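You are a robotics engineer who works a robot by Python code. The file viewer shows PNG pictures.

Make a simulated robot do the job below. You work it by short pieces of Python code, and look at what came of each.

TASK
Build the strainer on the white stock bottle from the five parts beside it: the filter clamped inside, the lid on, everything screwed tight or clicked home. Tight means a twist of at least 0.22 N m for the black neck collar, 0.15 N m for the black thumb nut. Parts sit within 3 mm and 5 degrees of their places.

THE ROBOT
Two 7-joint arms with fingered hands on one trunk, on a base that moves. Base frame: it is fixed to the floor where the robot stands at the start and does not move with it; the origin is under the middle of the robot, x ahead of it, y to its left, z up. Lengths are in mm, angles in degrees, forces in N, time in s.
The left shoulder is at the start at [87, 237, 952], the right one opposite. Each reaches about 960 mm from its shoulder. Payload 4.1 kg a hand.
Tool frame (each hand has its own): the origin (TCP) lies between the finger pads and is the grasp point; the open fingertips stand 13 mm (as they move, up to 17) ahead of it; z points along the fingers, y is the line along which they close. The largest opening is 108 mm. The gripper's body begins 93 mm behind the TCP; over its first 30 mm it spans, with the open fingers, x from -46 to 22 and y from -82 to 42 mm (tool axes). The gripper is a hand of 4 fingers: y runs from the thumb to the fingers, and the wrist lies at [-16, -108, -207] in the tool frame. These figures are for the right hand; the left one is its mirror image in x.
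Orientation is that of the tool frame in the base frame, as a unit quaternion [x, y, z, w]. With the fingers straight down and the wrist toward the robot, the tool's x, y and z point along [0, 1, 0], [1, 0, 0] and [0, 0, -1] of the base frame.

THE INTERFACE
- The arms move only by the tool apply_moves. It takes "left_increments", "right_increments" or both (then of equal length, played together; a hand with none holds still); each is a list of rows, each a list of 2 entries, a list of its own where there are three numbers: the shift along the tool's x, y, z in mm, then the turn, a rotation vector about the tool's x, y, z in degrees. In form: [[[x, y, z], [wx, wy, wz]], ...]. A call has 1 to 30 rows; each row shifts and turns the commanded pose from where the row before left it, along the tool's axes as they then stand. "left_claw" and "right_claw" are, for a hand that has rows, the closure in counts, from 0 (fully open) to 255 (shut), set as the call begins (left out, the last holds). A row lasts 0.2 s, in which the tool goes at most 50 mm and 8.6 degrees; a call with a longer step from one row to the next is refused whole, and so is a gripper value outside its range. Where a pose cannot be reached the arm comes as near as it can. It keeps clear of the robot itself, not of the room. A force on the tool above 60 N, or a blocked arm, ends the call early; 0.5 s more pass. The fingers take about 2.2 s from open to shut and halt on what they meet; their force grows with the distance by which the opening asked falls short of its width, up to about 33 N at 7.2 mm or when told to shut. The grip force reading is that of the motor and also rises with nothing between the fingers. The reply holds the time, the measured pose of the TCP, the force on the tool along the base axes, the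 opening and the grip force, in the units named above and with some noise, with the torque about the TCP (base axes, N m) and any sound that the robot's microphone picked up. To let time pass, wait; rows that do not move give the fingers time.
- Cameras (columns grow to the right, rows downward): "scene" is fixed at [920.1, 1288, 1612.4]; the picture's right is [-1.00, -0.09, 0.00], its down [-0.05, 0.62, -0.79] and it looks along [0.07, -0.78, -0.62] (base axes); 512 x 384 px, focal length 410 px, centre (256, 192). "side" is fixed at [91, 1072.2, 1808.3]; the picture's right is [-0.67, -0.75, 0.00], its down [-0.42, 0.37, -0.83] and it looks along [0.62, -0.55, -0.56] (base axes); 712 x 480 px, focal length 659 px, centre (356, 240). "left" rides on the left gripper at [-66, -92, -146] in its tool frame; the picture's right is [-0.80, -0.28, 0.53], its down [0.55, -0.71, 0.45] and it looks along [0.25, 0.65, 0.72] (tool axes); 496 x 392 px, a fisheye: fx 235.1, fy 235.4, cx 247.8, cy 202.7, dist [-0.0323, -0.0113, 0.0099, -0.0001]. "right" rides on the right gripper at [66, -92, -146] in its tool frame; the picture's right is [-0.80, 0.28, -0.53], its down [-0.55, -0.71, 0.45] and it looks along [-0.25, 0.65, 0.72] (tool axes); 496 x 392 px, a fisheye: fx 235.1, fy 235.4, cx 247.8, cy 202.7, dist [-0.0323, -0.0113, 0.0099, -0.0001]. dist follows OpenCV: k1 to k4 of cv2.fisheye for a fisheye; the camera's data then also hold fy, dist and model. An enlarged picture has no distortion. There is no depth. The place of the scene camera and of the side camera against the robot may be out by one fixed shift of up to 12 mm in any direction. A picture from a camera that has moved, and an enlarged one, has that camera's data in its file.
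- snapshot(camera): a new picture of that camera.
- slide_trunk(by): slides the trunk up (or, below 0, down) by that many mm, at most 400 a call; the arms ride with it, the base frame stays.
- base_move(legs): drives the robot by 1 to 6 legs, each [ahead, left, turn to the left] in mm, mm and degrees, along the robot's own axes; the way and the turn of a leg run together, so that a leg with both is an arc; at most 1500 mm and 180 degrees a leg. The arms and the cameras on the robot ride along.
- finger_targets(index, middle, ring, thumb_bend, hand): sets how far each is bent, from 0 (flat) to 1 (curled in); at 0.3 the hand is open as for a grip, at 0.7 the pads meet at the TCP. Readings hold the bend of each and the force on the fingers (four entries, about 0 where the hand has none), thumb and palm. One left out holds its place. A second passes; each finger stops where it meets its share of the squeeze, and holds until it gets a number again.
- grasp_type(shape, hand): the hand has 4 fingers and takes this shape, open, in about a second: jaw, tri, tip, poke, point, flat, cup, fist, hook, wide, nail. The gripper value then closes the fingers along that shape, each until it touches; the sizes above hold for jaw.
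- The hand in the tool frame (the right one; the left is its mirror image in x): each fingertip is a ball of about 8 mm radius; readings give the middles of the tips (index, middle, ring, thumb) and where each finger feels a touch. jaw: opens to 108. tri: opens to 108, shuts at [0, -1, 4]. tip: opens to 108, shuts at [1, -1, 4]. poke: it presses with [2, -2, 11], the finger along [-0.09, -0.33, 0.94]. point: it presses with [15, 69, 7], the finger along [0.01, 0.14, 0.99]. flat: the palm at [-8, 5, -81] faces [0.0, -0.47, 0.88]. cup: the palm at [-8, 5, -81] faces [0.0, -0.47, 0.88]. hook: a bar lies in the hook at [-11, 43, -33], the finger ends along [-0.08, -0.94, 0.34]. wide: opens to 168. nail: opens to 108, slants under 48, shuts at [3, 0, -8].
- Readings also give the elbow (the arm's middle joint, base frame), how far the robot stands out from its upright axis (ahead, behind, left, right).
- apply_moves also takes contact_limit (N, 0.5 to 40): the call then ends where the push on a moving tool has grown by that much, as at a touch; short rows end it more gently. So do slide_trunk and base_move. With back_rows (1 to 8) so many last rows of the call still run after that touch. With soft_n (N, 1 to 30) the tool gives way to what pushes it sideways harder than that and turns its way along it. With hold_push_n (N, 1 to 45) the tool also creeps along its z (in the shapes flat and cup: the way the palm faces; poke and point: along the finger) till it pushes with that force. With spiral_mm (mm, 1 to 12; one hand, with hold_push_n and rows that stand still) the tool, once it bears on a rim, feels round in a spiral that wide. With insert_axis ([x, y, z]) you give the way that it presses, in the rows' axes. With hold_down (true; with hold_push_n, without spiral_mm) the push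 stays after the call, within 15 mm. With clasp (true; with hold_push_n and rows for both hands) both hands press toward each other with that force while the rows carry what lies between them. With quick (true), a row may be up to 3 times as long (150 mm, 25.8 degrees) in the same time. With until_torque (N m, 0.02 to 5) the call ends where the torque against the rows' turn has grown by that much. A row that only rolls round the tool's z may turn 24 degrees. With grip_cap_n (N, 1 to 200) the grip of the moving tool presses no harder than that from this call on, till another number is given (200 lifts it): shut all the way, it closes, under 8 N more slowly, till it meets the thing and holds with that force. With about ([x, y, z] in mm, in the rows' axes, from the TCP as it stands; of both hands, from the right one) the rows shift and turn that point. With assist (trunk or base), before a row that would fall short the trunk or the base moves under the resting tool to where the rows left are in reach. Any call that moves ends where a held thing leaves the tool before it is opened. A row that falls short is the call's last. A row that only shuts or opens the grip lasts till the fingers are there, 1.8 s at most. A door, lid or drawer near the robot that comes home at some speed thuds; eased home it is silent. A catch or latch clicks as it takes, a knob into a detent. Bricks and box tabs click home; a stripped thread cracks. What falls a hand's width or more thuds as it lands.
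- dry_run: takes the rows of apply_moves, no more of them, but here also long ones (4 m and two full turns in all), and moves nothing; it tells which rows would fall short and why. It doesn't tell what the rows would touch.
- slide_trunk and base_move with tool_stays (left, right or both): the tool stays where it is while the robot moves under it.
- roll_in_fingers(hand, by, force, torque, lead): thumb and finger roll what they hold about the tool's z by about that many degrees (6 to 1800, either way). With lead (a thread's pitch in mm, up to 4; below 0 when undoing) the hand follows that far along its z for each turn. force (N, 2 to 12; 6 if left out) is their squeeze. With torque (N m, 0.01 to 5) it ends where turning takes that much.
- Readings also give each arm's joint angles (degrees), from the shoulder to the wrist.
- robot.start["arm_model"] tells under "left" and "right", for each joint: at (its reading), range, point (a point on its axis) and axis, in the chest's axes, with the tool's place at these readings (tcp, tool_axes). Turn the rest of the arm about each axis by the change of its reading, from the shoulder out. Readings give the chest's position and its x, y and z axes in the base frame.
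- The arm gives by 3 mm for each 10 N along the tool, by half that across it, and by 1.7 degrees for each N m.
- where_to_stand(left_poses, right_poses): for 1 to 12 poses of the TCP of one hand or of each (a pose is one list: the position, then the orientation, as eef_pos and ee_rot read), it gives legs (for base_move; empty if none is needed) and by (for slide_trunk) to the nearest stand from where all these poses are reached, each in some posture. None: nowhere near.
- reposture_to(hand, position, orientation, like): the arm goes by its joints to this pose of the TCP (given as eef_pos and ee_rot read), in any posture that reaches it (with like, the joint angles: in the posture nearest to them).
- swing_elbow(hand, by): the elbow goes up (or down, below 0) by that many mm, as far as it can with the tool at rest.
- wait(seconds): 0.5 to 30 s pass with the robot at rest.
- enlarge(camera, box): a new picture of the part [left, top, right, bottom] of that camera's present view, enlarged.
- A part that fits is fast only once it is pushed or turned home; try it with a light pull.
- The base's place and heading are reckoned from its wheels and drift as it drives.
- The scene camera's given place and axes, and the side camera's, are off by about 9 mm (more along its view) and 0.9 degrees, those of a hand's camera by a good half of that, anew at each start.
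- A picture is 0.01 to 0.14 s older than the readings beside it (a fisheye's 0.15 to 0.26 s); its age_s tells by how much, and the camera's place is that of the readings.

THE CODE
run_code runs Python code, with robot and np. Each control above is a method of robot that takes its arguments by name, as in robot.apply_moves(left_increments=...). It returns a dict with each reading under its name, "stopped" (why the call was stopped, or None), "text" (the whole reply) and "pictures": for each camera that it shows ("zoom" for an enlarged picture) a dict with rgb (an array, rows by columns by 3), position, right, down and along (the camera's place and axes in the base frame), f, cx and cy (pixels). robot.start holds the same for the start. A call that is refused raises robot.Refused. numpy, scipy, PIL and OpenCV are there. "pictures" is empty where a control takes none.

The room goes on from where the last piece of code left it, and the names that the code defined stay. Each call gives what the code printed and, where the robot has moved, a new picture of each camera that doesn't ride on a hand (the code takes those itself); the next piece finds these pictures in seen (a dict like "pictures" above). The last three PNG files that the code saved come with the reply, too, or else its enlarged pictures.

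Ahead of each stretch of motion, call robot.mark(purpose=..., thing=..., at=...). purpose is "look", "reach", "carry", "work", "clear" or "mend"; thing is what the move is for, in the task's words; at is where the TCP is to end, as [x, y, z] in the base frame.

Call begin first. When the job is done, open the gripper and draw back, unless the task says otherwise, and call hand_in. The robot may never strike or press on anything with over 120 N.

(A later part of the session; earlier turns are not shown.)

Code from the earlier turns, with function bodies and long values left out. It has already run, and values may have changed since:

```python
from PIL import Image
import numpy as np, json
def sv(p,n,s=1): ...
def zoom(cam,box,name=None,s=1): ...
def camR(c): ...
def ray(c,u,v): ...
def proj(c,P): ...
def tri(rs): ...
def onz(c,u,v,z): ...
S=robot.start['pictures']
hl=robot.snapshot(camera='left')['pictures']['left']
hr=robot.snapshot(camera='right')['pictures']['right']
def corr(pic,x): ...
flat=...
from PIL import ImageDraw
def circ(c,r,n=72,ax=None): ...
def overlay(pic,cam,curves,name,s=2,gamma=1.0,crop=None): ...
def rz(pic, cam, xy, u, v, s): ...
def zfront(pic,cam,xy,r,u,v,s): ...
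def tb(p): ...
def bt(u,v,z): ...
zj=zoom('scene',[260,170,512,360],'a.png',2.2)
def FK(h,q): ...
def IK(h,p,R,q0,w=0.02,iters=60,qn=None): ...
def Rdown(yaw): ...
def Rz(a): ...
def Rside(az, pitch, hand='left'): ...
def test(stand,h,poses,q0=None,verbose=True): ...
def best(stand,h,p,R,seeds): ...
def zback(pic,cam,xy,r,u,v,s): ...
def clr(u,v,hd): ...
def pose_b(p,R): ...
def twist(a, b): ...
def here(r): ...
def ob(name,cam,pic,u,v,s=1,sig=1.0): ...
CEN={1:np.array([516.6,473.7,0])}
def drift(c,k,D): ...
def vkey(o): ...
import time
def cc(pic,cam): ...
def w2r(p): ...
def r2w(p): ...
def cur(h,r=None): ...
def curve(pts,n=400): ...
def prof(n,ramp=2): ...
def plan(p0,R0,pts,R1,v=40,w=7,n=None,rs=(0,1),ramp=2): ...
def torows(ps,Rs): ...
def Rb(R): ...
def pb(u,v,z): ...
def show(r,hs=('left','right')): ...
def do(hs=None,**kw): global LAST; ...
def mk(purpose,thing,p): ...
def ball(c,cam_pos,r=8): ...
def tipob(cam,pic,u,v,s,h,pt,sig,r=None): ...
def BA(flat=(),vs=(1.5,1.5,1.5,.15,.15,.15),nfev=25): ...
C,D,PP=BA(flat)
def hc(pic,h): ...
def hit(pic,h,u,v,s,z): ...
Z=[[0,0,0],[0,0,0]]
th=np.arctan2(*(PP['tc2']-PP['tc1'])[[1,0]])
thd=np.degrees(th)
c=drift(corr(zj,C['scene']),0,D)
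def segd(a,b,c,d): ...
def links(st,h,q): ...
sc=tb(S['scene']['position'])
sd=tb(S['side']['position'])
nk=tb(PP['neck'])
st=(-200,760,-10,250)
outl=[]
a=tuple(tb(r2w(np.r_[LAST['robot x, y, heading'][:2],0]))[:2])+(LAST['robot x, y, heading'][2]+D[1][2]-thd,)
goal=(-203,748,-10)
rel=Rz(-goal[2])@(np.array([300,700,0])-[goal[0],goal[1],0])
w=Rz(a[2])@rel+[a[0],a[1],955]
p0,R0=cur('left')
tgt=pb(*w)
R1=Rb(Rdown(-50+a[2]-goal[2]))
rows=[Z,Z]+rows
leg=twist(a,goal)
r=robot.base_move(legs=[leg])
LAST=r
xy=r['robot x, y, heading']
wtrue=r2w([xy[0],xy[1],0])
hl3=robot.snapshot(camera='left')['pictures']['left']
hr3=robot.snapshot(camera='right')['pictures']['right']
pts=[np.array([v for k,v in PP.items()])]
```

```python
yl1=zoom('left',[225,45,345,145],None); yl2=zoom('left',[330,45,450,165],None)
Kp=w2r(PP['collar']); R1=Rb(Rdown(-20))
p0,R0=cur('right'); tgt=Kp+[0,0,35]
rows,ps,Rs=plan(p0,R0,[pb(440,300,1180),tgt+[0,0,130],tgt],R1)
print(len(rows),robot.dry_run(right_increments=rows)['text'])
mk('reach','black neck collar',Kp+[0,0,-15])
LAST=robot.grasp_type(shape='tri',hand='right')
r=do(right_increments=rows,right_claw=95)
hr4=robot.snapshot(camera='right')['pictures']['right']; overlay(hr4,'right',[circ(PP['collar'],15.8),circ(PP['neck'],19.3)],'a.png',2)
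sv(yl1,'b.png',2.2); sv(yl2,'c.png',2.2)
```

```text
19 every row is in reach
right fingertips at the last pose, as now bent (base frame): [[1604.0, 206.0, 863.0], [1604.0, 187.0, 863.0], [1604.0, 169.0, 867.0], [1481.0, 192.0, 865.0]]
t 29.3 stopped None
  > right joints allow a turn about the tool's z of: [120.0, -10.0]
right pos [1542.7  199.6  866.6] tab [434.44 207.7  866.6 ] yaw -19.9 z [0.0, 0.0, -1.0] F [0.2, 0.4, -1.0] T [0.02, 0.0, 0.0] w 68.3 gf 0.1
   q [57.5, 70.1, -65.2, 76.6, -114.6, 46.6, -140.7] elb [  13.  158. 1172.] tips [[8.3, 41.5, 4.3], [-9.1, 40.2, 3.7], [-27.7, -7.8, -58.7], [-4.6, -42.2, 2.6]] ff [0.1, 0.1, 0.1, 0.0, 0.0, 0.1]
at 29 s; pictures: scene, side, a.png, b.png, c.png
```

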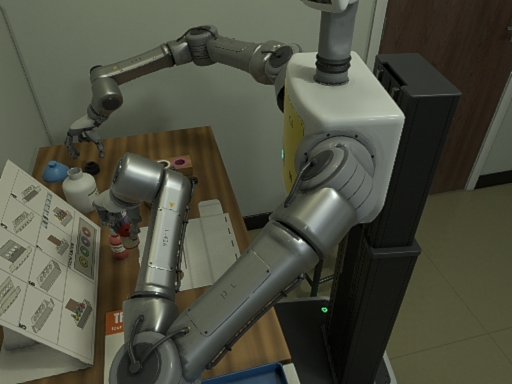

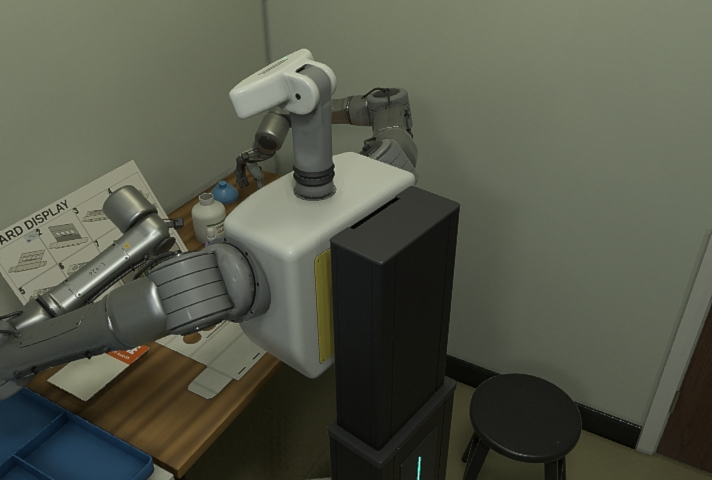

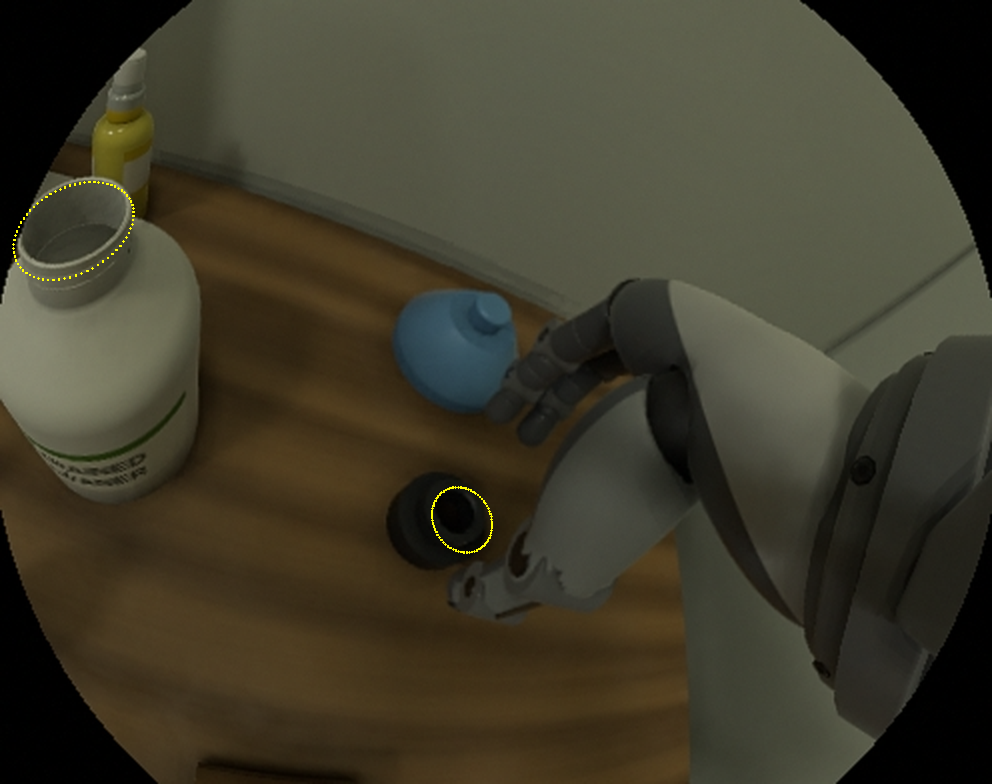

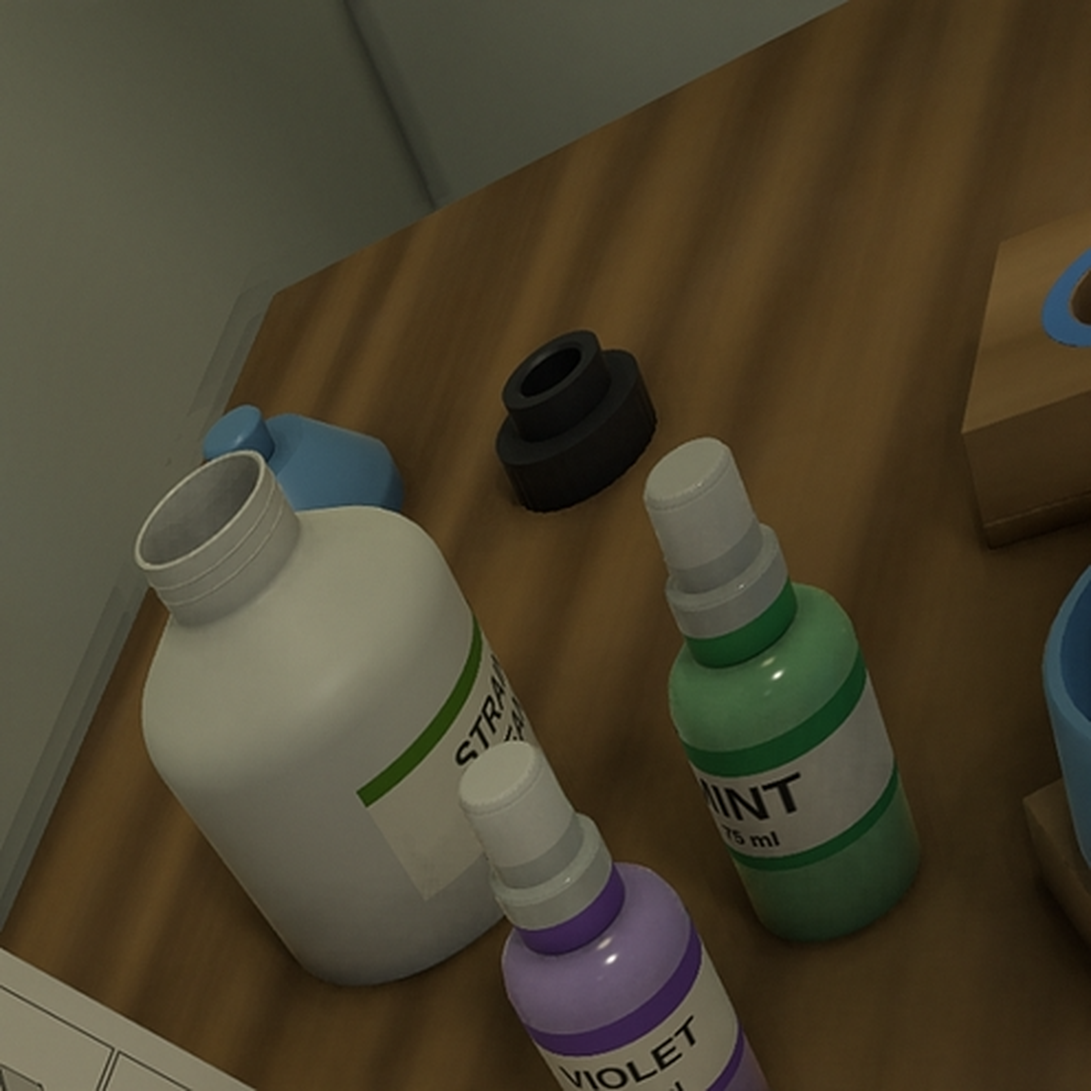

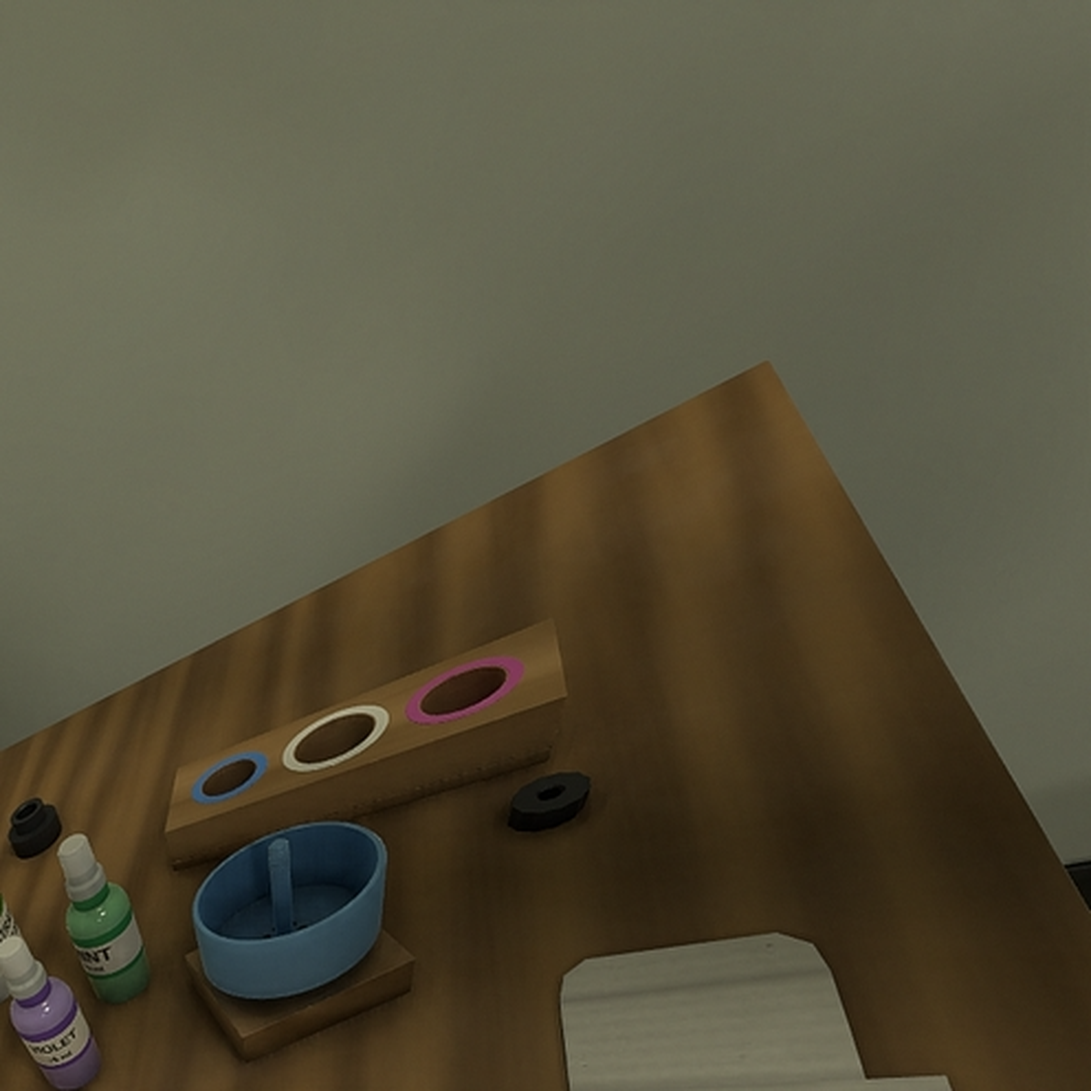

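```python
def svg(p,n,s=2,g=0.6):
    a=(np.asarray(p['rgb']).astype(float)/255)**g*255; Image.fromarray(a.astype(np.uint8)).resize((int(a.shape[1]*s),int(a.shape[0]*s)),Image.LANCZOS).save(n)
def zoomat(cam,Pw,half_mm,own=False):
    pic=robot.snapshot(camera=cam)['pictures'][cam]; c=hc(pic,cam) if own else cc(pic,cam); u,v=proj(c,Pw)[0]
    h=half_mm*pic['f']/np.linalg.norm(np.array(Pw)-c['position']); H,W=pic['rgb'].shape[:2]
    return zoom(cam,[int(max(0,round(u-h))),int(max(0,round(v-h))),int(min(W,round(u+h))),int(min(H,round(v+h)))])
yr1=zoom('right',[170,135,310,315]); svg(yr1,'a.png',2.2,0.7)
yr2=zoom('right',[5,15,100,150]); svg(yr2,'b.png',2.2,0.9)
yl3=zoomat('left',PP['collar']+[0,0,15],75)
def tipsw(h,r=None):
    r=r or LAST; p,R=cur(h,r); return [r2w(p+R@np.array(t)) for t in r[h+'_fingertips']]
overlay(yl3,'left',[ball(t,cc(yl3,'left')['position']) for t in tipsw('right')]+[circ(PP['collar'],15.8)],'c.png',2.2,0.7)
```

```text
at 29 s; pictures: a.png, b.png, c.png
```

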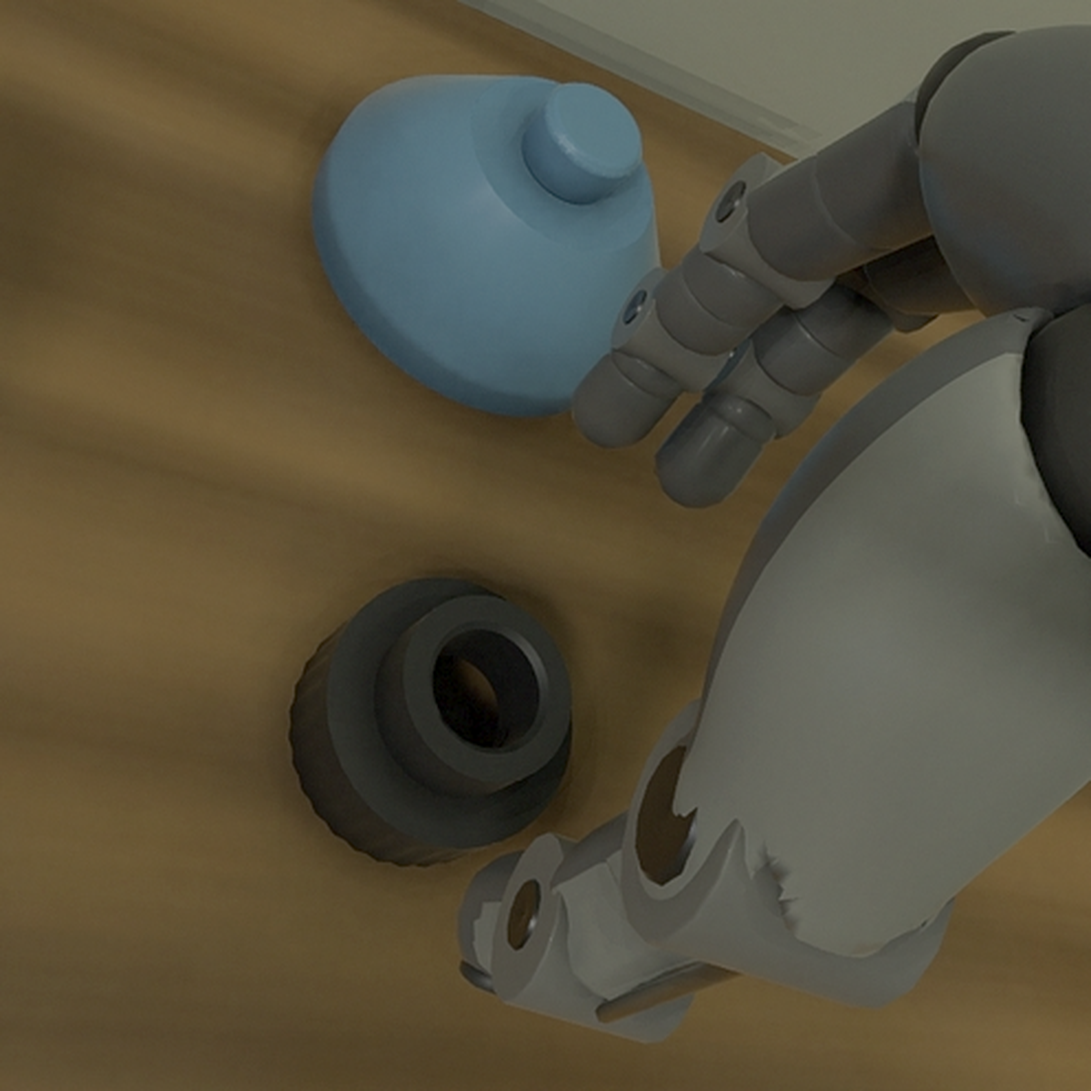

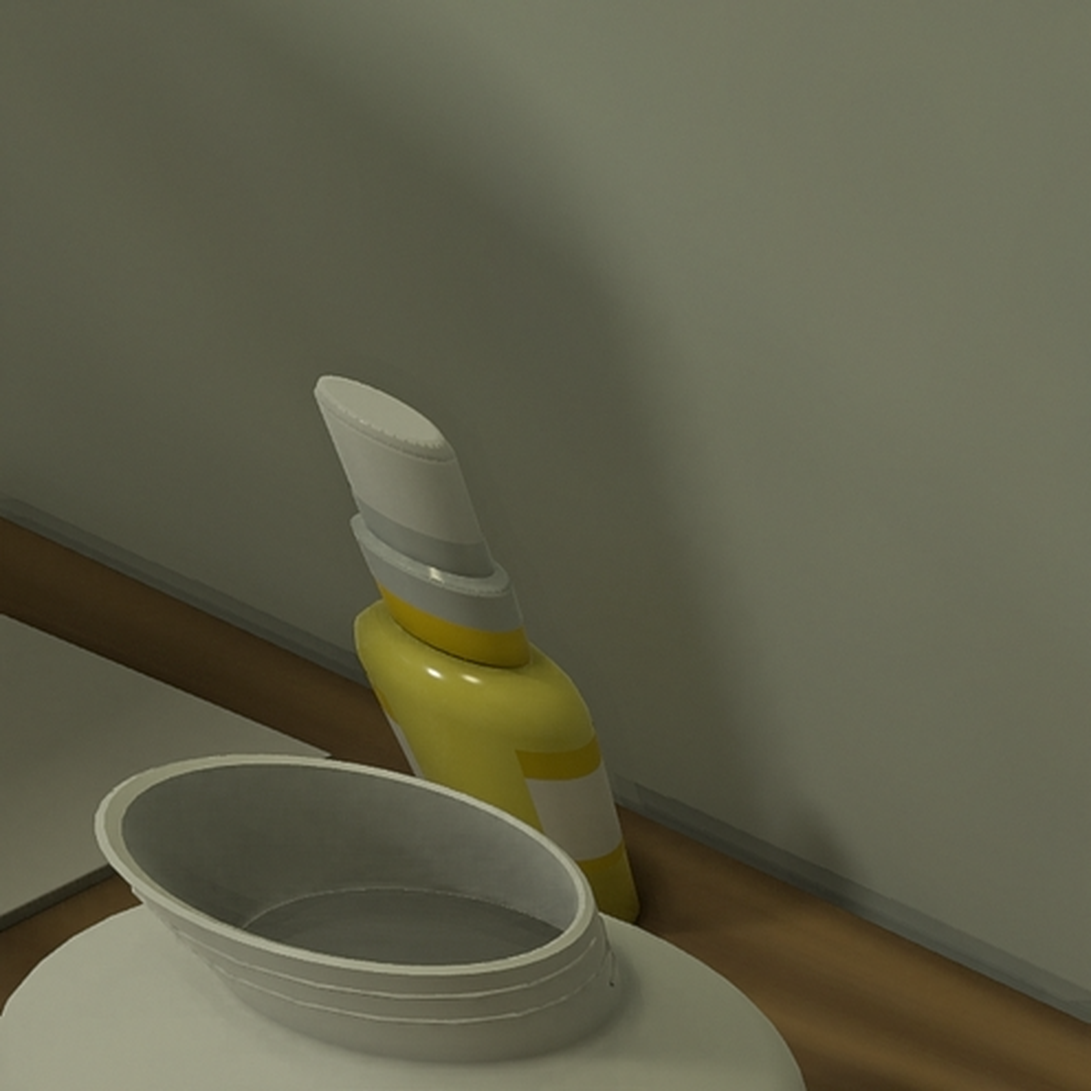

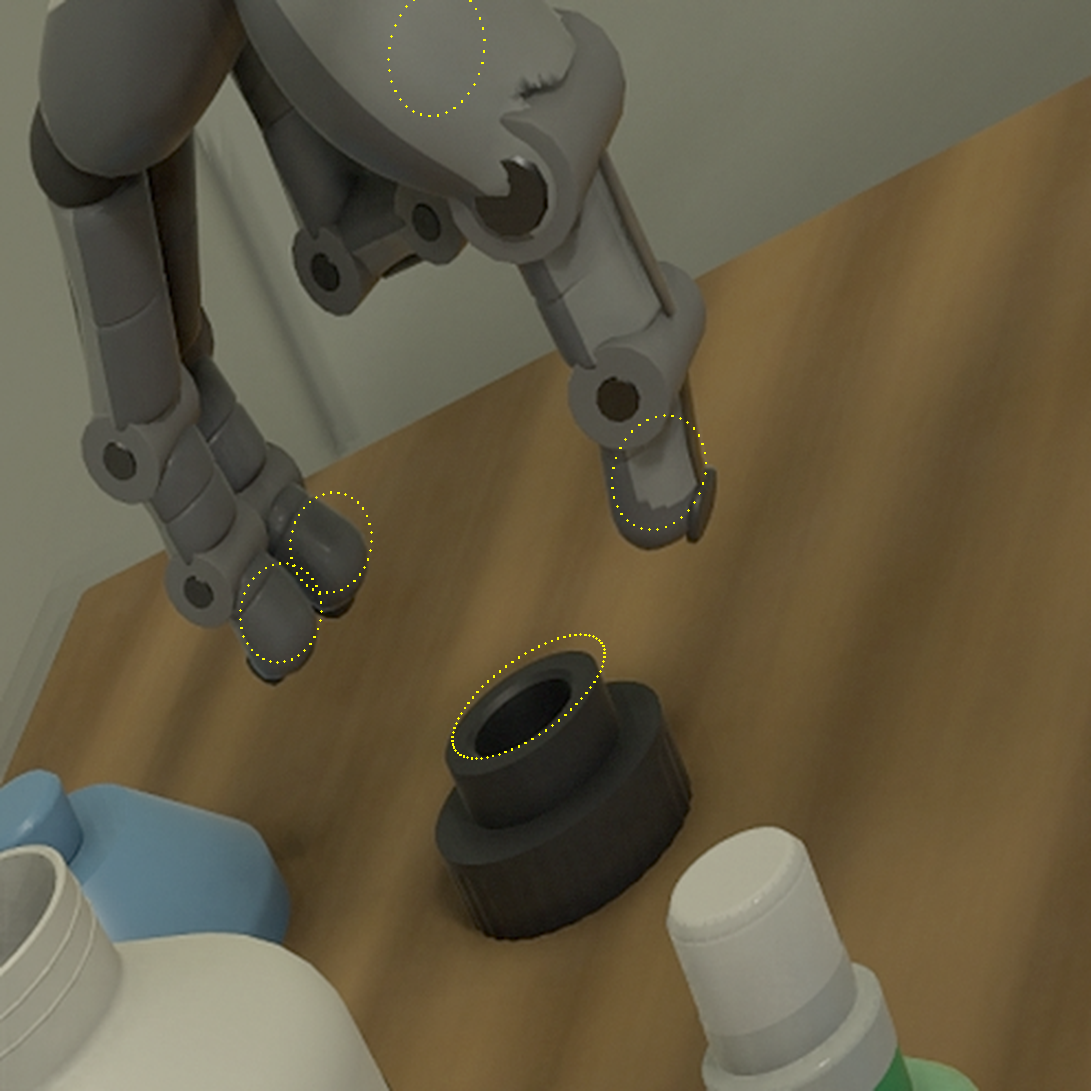

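```python
def ringfit(c,uv,s,z):
    Q=np.array([onz(c,(u+.5)/s-.5,(v+.5)/s-.5,z) for u,v in uv]); A=np.c_[2*Q[:,:2],np.ones(len(Q))]
    x=np.linalg.lstsq(A,(Q[:,:2]**2).sum(1),rcond=None)[0]; r_=np.sqrt(x[2]+x[0]**2+x[1]**2)
    return np.array([x[0],x[1],z]),r_,np.std(np.linalg.norm(Q[:,:2]-x[:2],axis=1))
cn,rn,e=ringfit(cc(yr2,'right'),[(95,826),(150,768),(255,754),(420,781),(560,850),(598,912),(560,953),(430,974),(270,950),(140,892)],2.2,PP['neck'][2]); print(cn,rn,e)
u,v=proj(cc(yr2,'right'),cn)[0]; ob('neck','right',yr2,u,v,1,2)
for n,u,v in [('collar',487,688),('lid',594,130)]: ob(n,'right',yr1,u,v,2.2,1)
ob('yellow','right',yr2,383,413,2.2,2)
for n,u,v in [('collar',550,371),('lid',232,431),('neck',201,510),('mint',687,470),('violet',501,774),('rc3',962,433),('rc4',1001,243),('tc2',274,294)]: ob(n,'left',yl1,u,v,2.2,1)
for n,u,v in [('nut',551,793),('rpink',464,691),('rwhite',335,738),('rblue',230,777),('rc1',568,696),('rc2',554,620),('rc3',166,830),('tc1',768,361),('stud',279,845)]: ob(n,'left',yl2,u,v,2.2,0.7)
for n,u,v in [('h1',783,410),('h2',777,480),('h3',765,557),('h4',746,635),('c1',677,349),('c2',598,680),('try',629,740),('ptop',265,180)]: ob(n,'left',hl3,u,v,2,0.7)
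for n,u,v in [('collar',513,683),('h1',257,763),('h2',222,751),('c1',302,722),('ptop',425,534),('rblue',465,774),('violet',355,712),('mint',403,738)]: ob(n,'right',hr3,u,v,2,0.7)
ob('collar','left',yl3,522,713,2.2,1.5)
ft=LAST['right_fingertips']
tipob('right',yr1,612,408,2.2,'right',ft[0],2);tipob('right',yr1,696,467,2.2,'right',ft[1],2)
tipob('left',yl3,657,492,2.2,'right',ft[3],2.5);tipob('left',yl3,277,629,2.2,'right',ft[0],2.5);tipob('left',yl3,326,556,2.2,'right',ft[1],2.5)
t0=time.time(); C,D,PP=BA(flat,nfev=15); print(C,D,time.time()-t0)
for k in ['neck','collar','lid','cuprim','stud','nut','c1','rb1']: print(k,PP[k],tb(PP[k]),w2r(PP[k]))
print(hit(yr1,'right',487,688,2.2,PP['collar'][2]), ringfit(hc(yr2,'right'),[(95,826),(150,768),(255,754),(420,781),(560,850),(598,912),(560,953),(430,974),(270,950),(140,892)],2.2,PP['neck'][2]))
```

```text
[1508.68  371.96  922.57] 18.678859702801113 0.23970888711496177
rms 0.4907246316082351 cost 66.27612097314189 tips [-0.5 -0.9 -0.4 -0.  -0.2  0.9  0.7  1.   0.8  0.4 -0.1  0.4 -1.1 -0.4 -0.2 -0.5  0.1  0.1]
outlier rc1 right 0 [-0.8  -2.43]
outlier collar right 2 [2.41 0.  ]
left [ 405.  365. 1190.] [-0.18 -0.74  0.84  0.06 -0.06 -0.1 ]
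right [ 601.   15. 1242.] [-1.3   1.13 -0.22  0.05  0.04  0.06]
left [ 853.  907. 1440.] [-0.16 -0.45 -0.16 -0.02  0.18  0.01]
right [1105.  594. 1492.] [ 0.48  1.02 -2.11  0.11  0.02  0.04]
left [ 974.  700. 1037.] [-0.3  -0.52 -1.07  0.02  0.1  -0.09]
right [1453.  266. 1013.] [-0.3   0.12 -0.7   0.01 -0.06  0.05]
left [1140.  612. 1101.] [ 1.47 -0.34 -0.19 -0.03 -0.05 -0.03]
right [1355.  616. 1491.] [-1.08  0.23  0.74 -0.07  0.11 -0.02]
{'scene': array([11.33, -3.32, 15.3 , -0.38,  0.41,  0.36]), 'side': array([ 5.64, -1.04,  0.9 ,  0.33, -0.56, -0.03]), 'left': array([-3.  , -4.  , -0.01,  0.22, -0.14,  0.18]), 'right': array([ 1.27,  3.21, -7.95,  0.03, -0.31, -0.16])} {1: array([ 4.48,  5.64, -0.22]), 2: array([ 3.23,  4.14, -0.29])} 32.862332582473755
neck [1501.18  366.11  923.55] [441.91 376.44 923.55] [1498.63  365.66  923.55]
collar [1544.51  200.8   832.18] [428.39 206.09 832.18] [1542.79  200.58  832.18]
lid [1656.9   229.97  850.96] [544.12 196.62 850.96] [1655.03  230.31  850.96]
cuprim [1266.02  354.14  874.74] [215.92 442.58 874.74] [1263.53  352.51  874.74]
stud [1266.36  354.13  896.05] [216.25 442.46 896.05] [1263.88  352.5   896.05]
nut [1195.64  231.88  812.8 ] [109.21 350.32 812.8 ] [1193.77  229.9   812.8 ]
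c1 [1308.18  458.34  802.88] [290.05 527.09 802.88] [1305.16  456.92  802.88]
rb1 [1205.48  192.44  802.51] [105.52 309.84 802.51] [1203.81  190.51  802.51]
[1543.12  200.14  832.18] (array([1499.53,  366.36,  923.55]), np.float64(18.96595308440838), np.float64(0.24620375255309546))
at 29 s; pictures: none, as the robot has not moved
```

```python
Kp=hit(yr1,'right',487,688,2.2,832.9); p0,R0=cur('right'); R1=Rb(Rdown(-20))
tgt=Kp-R1@[0,-1.5,0]; tgt[2]=817.0
rows,ps,Rs=plan(p0,R0,[tgt+[0,0,25],tgt],R1,v=12)
mk('reach','black neck collar',tgt)
r=do(right_increments=rows,right_claw=112); print(tgt)
def ovl(pic,c,curves,name,s=2,gamma=0.7):
    a=(np.asarray(pic['rgb']).astype(float)/255)**gamma*255
    im=Image.fromarray(a.astype(np.uint8)).resize((int(a.shape[1]*s),int(a.shape[0]*s)),Image.LANCZOS); d=ImageDraw.Draw(im)
    for cv in curves:
        for u,v in (proj(c,cv)+.5)*s-.5: d.ellipse([u-.8,v-.8,u+.8,v+.8],fill=(255,255,0))
    im.save(name)
def collar(top,ax=np.eye(3)): 
    d=ax[:,2]; return [circ(top,15.5,72,ax),circ(top,10,48,ax),circ(top-12.5*d,23.6,72,ax),circ(top-30*d,23.6,72,ax)]
y=zoom('right',[180,190,310,320]); ovl(y,hc(y,'right'),collar(Kp),'a.png')
yl=zoomat('left',PP['collar']-[0,0,5],60); ovl(yl,cc(yl,'left'),collar(PP['collar']),'b.png')
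```

```text
t 31.2 stopped None
  > right joints allow a turn about the tool's z of: [120.0, -10.0]
right pos [1545.   198.4  817.1] tab [429.75 203.3  817.1 ] yaw -20.0 z [-0.001, 0.001, -1.0] F [-0.5, -0.6, 0.3] T [0.01, 0.0, 0.03] w 59.9 gf 0.1
   q [54.6, 66.7, -66.2, 72.7, -117.0, 42.4, -140.3] elb [  12.  164. 1145.] tips [[9.2, 38.4, 5.1], [-9.3, 37.7, 4.2], [-27.5, -7.1, -61.1], [-4.2, -38.4, 3.2]] ff [0.0, 0.0, 0.0, 0.1, 0.1, 0.0]
[1544.24  200.39  817.  ]
at 31 s; pictures: scene, side, a.png, b.png
```

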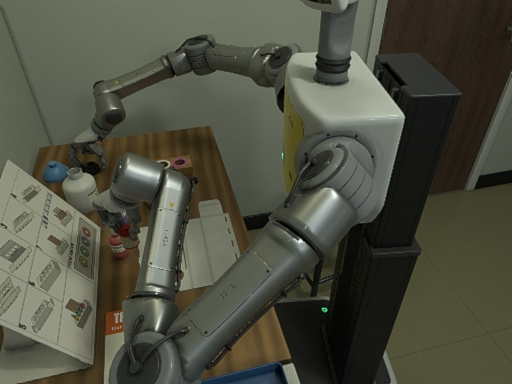

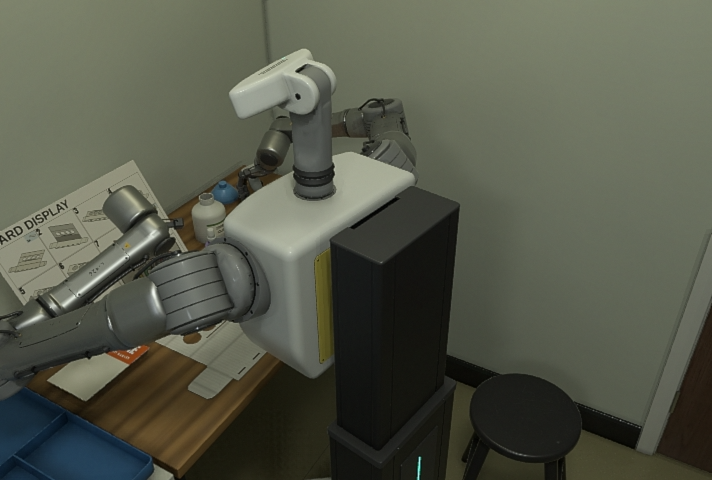

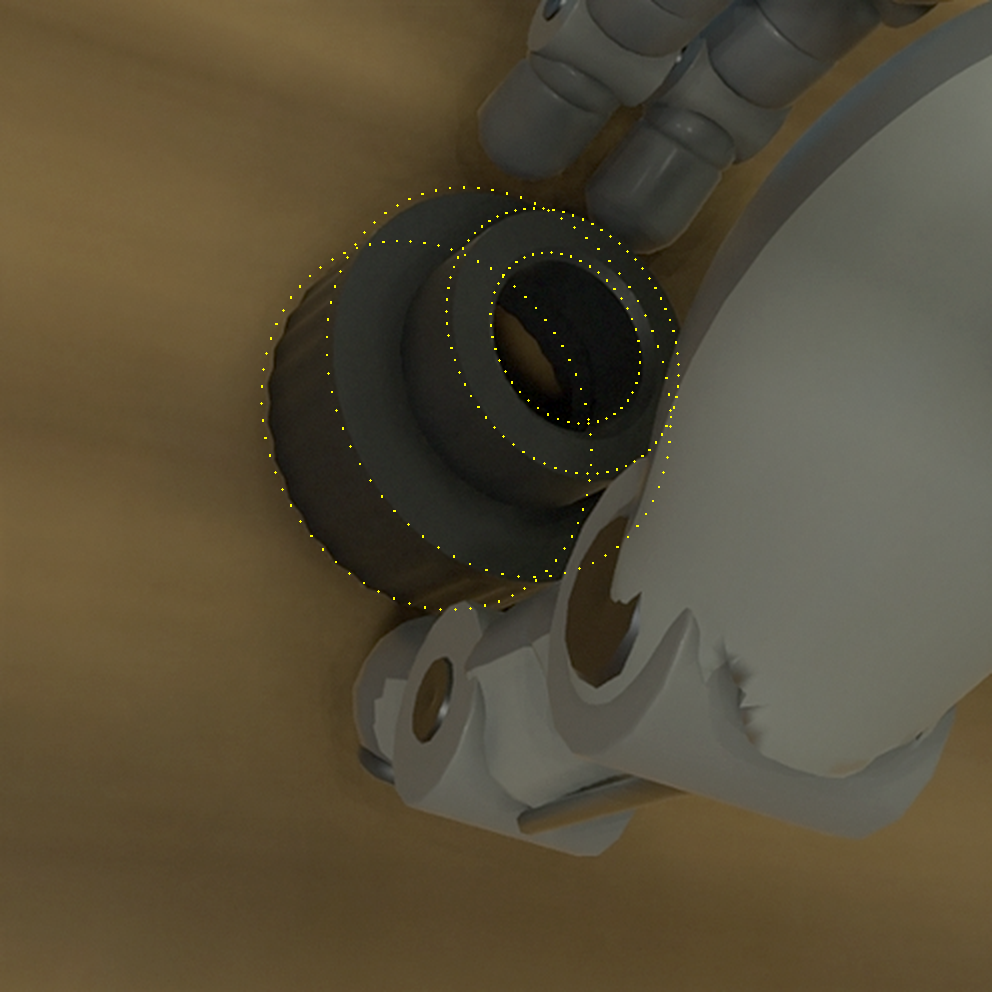

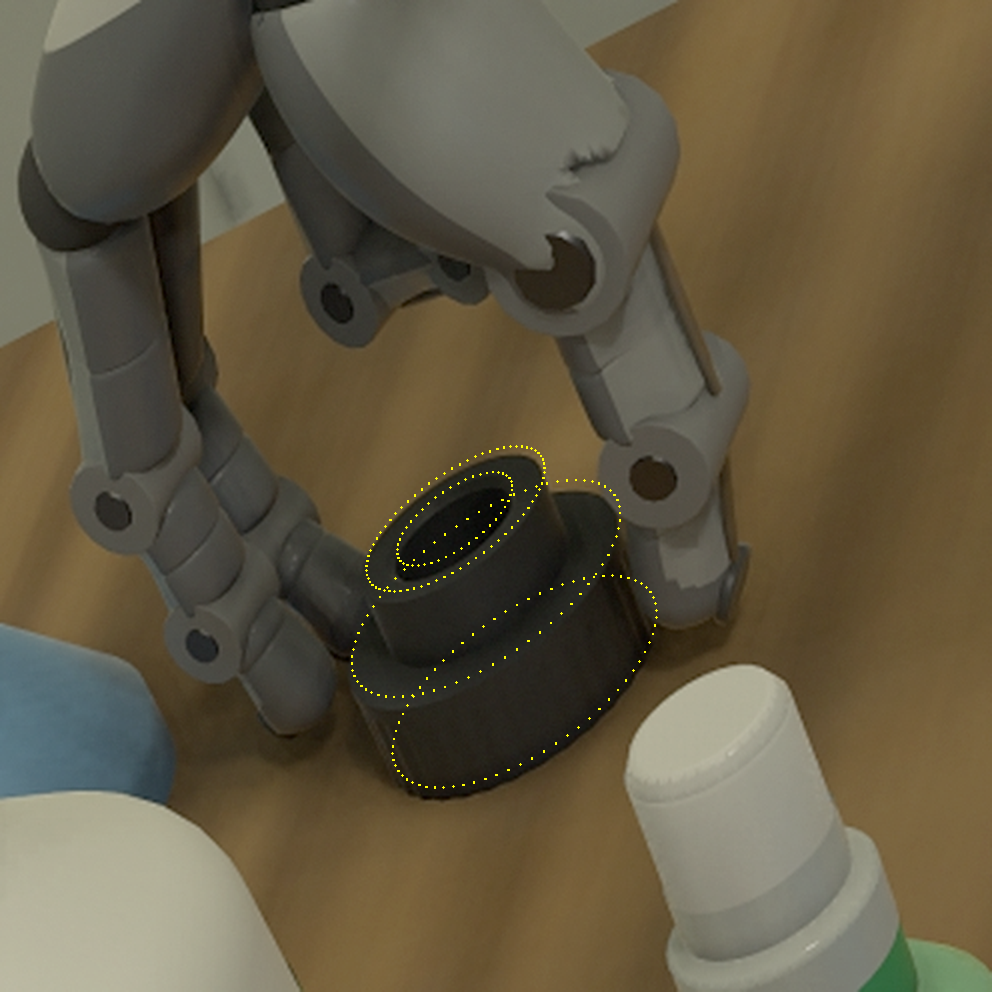

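```python
r=do(right_increments=[[[1.3,0,0],[0,0,0]]]+[Z]*6,right_claw=255,grip_cap_n=15)
y=zoom('right',[180,190,310,320]); ovl(y,hc(y,'right'),collar(Kp),'a.png')
```

```text
t 33.1 stopped None
  > right joints allow a turn about the tool's z of: [120.0, -10.0]
right pos [1544.2  198.5  817.8] tab [429.03 203.66 817.8 ] yaw -20.0 z [-0.001, 0.001, -1.0] F [0.1, 0.2, 0.0] T [-0.02, 0.02, 0.02] w 39.8 gf 14.7
   q [54.7, 66.7, -66.2, 72.8, -117.1, 42.6, -140.1] elb [  12.  164. 1145.] tips [[8.5, 27.7, 3.7], [-9.5, 27.3, 4.5], [-26.7, -6.7, -67.2], [-1.9, -30.6, 2.8]] ff [6.7, 7.2, 0.0, 0.0, 13.6, 0.0]
at 33 s; pictures: scene, side, a.png
```

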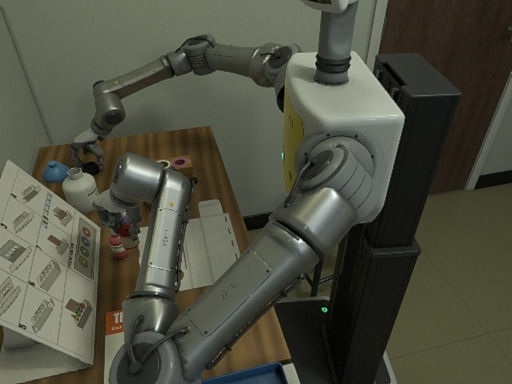

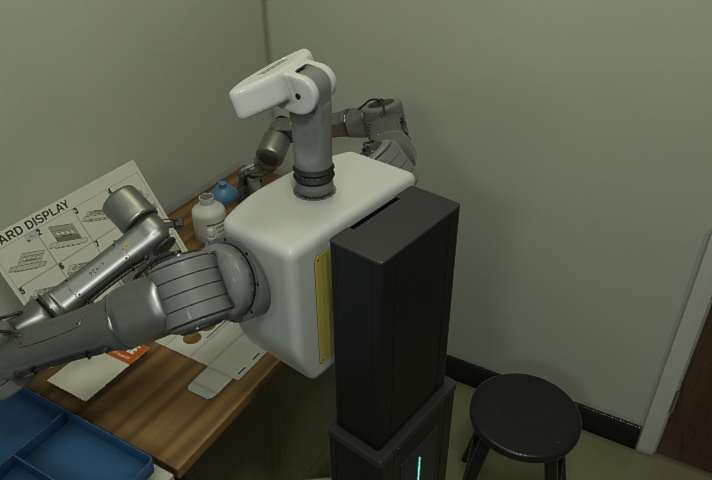

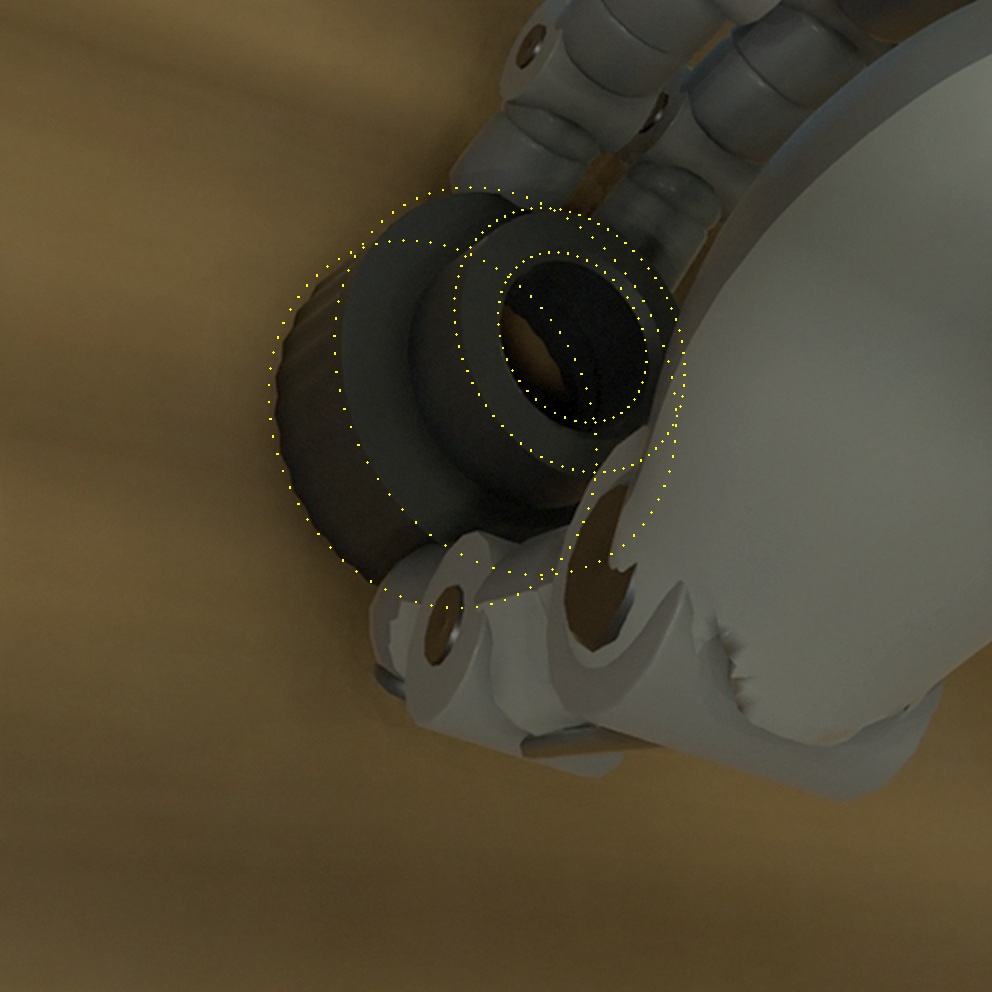

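```python
p0,R0=cur('right'); R1=Rb(Rdown(0)); Nr=np.array([1499.3,366.0,924.2])
Kt=R0.T@(Kp+[0.3,-0.8,0]-p0); print('collar top in tool',Kt)
tgt=Nr+[0,0,8+30]-R1@Kt
rows,ps,Rs=plan(p0,R0,[p0+[0,0,100],pb(435,290,985),tgt+[0,0,35],tgt],R1,v=30,rs=(0.1,0.9))
for p in ps: print(tb(r2w(p)).round(),end='')
print(robot.dry_run(right_increments=rows+[[[0,0,22],[0,0,0]]]+[[[0,0,0],[0,0,15]]]*8)['text'])
```

```text
collar top in tool [  1.11  -1.19 -15.1 ]
[429. 204. 818.][429. 204. 826.][429. 205. 845.][429. 209. 874.][430. 218. 902.][431. 233. 928.][433. 254. 948.][435. 279. 963.][437. 307. 973.][440. 336. 977.][443. 364. 970.][444. 375. 955.][444. 375. 947.]every row is in reach
right fingertips at the last pose, as now bent (base frame): [[1505.0, 339.0, 920.0], [1486.0, 343.0, 920.0], [1476.0, 379.0, 991.0], [1505.0, 397.0, 921.0]]
at 33 s; pictures: scene, side
```

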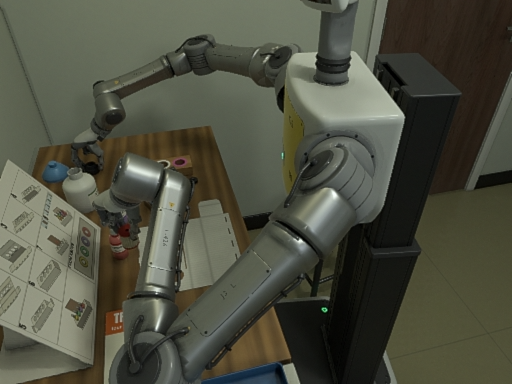

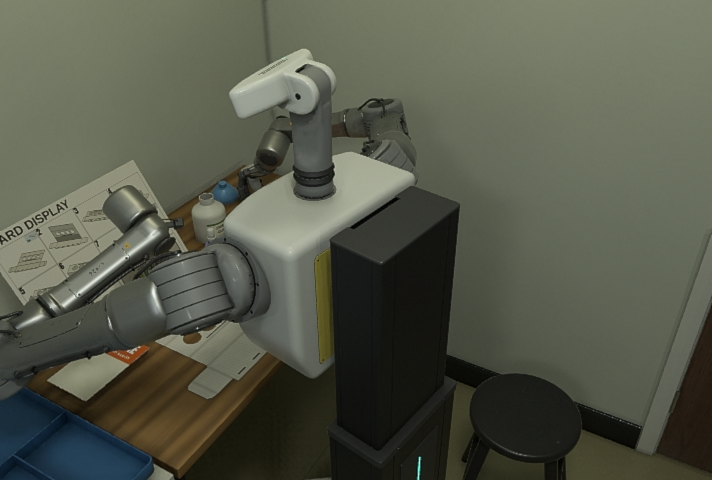

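```python
mk('carry','black neck collar',tgt-[0,0,14])
r=do(right_increments=rows); print(tgt)
def views(Pw,curves_w,half=45,cams=('left','scene','side'),names=('a.png','b.png','c.png'),g=0.7):
    out={}
    for cam,n in zip(cams,names):
        z=zoomat(cam,Pw,half); out[cam]=z; ovl(z,cc(z,cam),curves_w,n,2 if cam!='side' else 1.6,g)
    return out
p,R=cur('right'); Kw=r2w(p+R@Kt)
V1=views(PP['neck']+[0,0,10],collar(Kw)[2:]+[circ(PP['neck'],19.2)],cams=('left','scene','right'))
```

```text
t 35.0 stopped stopped in row 7 (right hand): the held thing left the tool; the commanded pose is now the measured one
  > right joints allow a turn about the tool's z of: [140.0, -10.0]
  > stopped in row 7 (right hand): the held thing left the tool; the commanded pose is now the measured one
right pos [1534.9  238.6  937.3] tab [433.66 244.57 937.3 ] yaw -11.6 z [0.002, -0.001, -1.0] F [0.7, -0.7, 0.4] T [0.02, -0.01, 0.0] w 16.6 gf 0.1
   q [62.4, 72.4, -63.4, 81.8, -108.5, 51.2, -148.6] elb [   6.  157. 1203.] tips [[10.7, 16.7, 4.5], [-9.9, 15.7, 4.0], [-27.0, -7.9, -60.6], [0.2, -16.3, 3.0]] ff [0.0, 0.0, 0.0, 0.0, 0.0, 0.1]
[1500.79  365.35  947.1 ]
at 37 s; pictures: scene, side, a.png, b.png, c.png
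```

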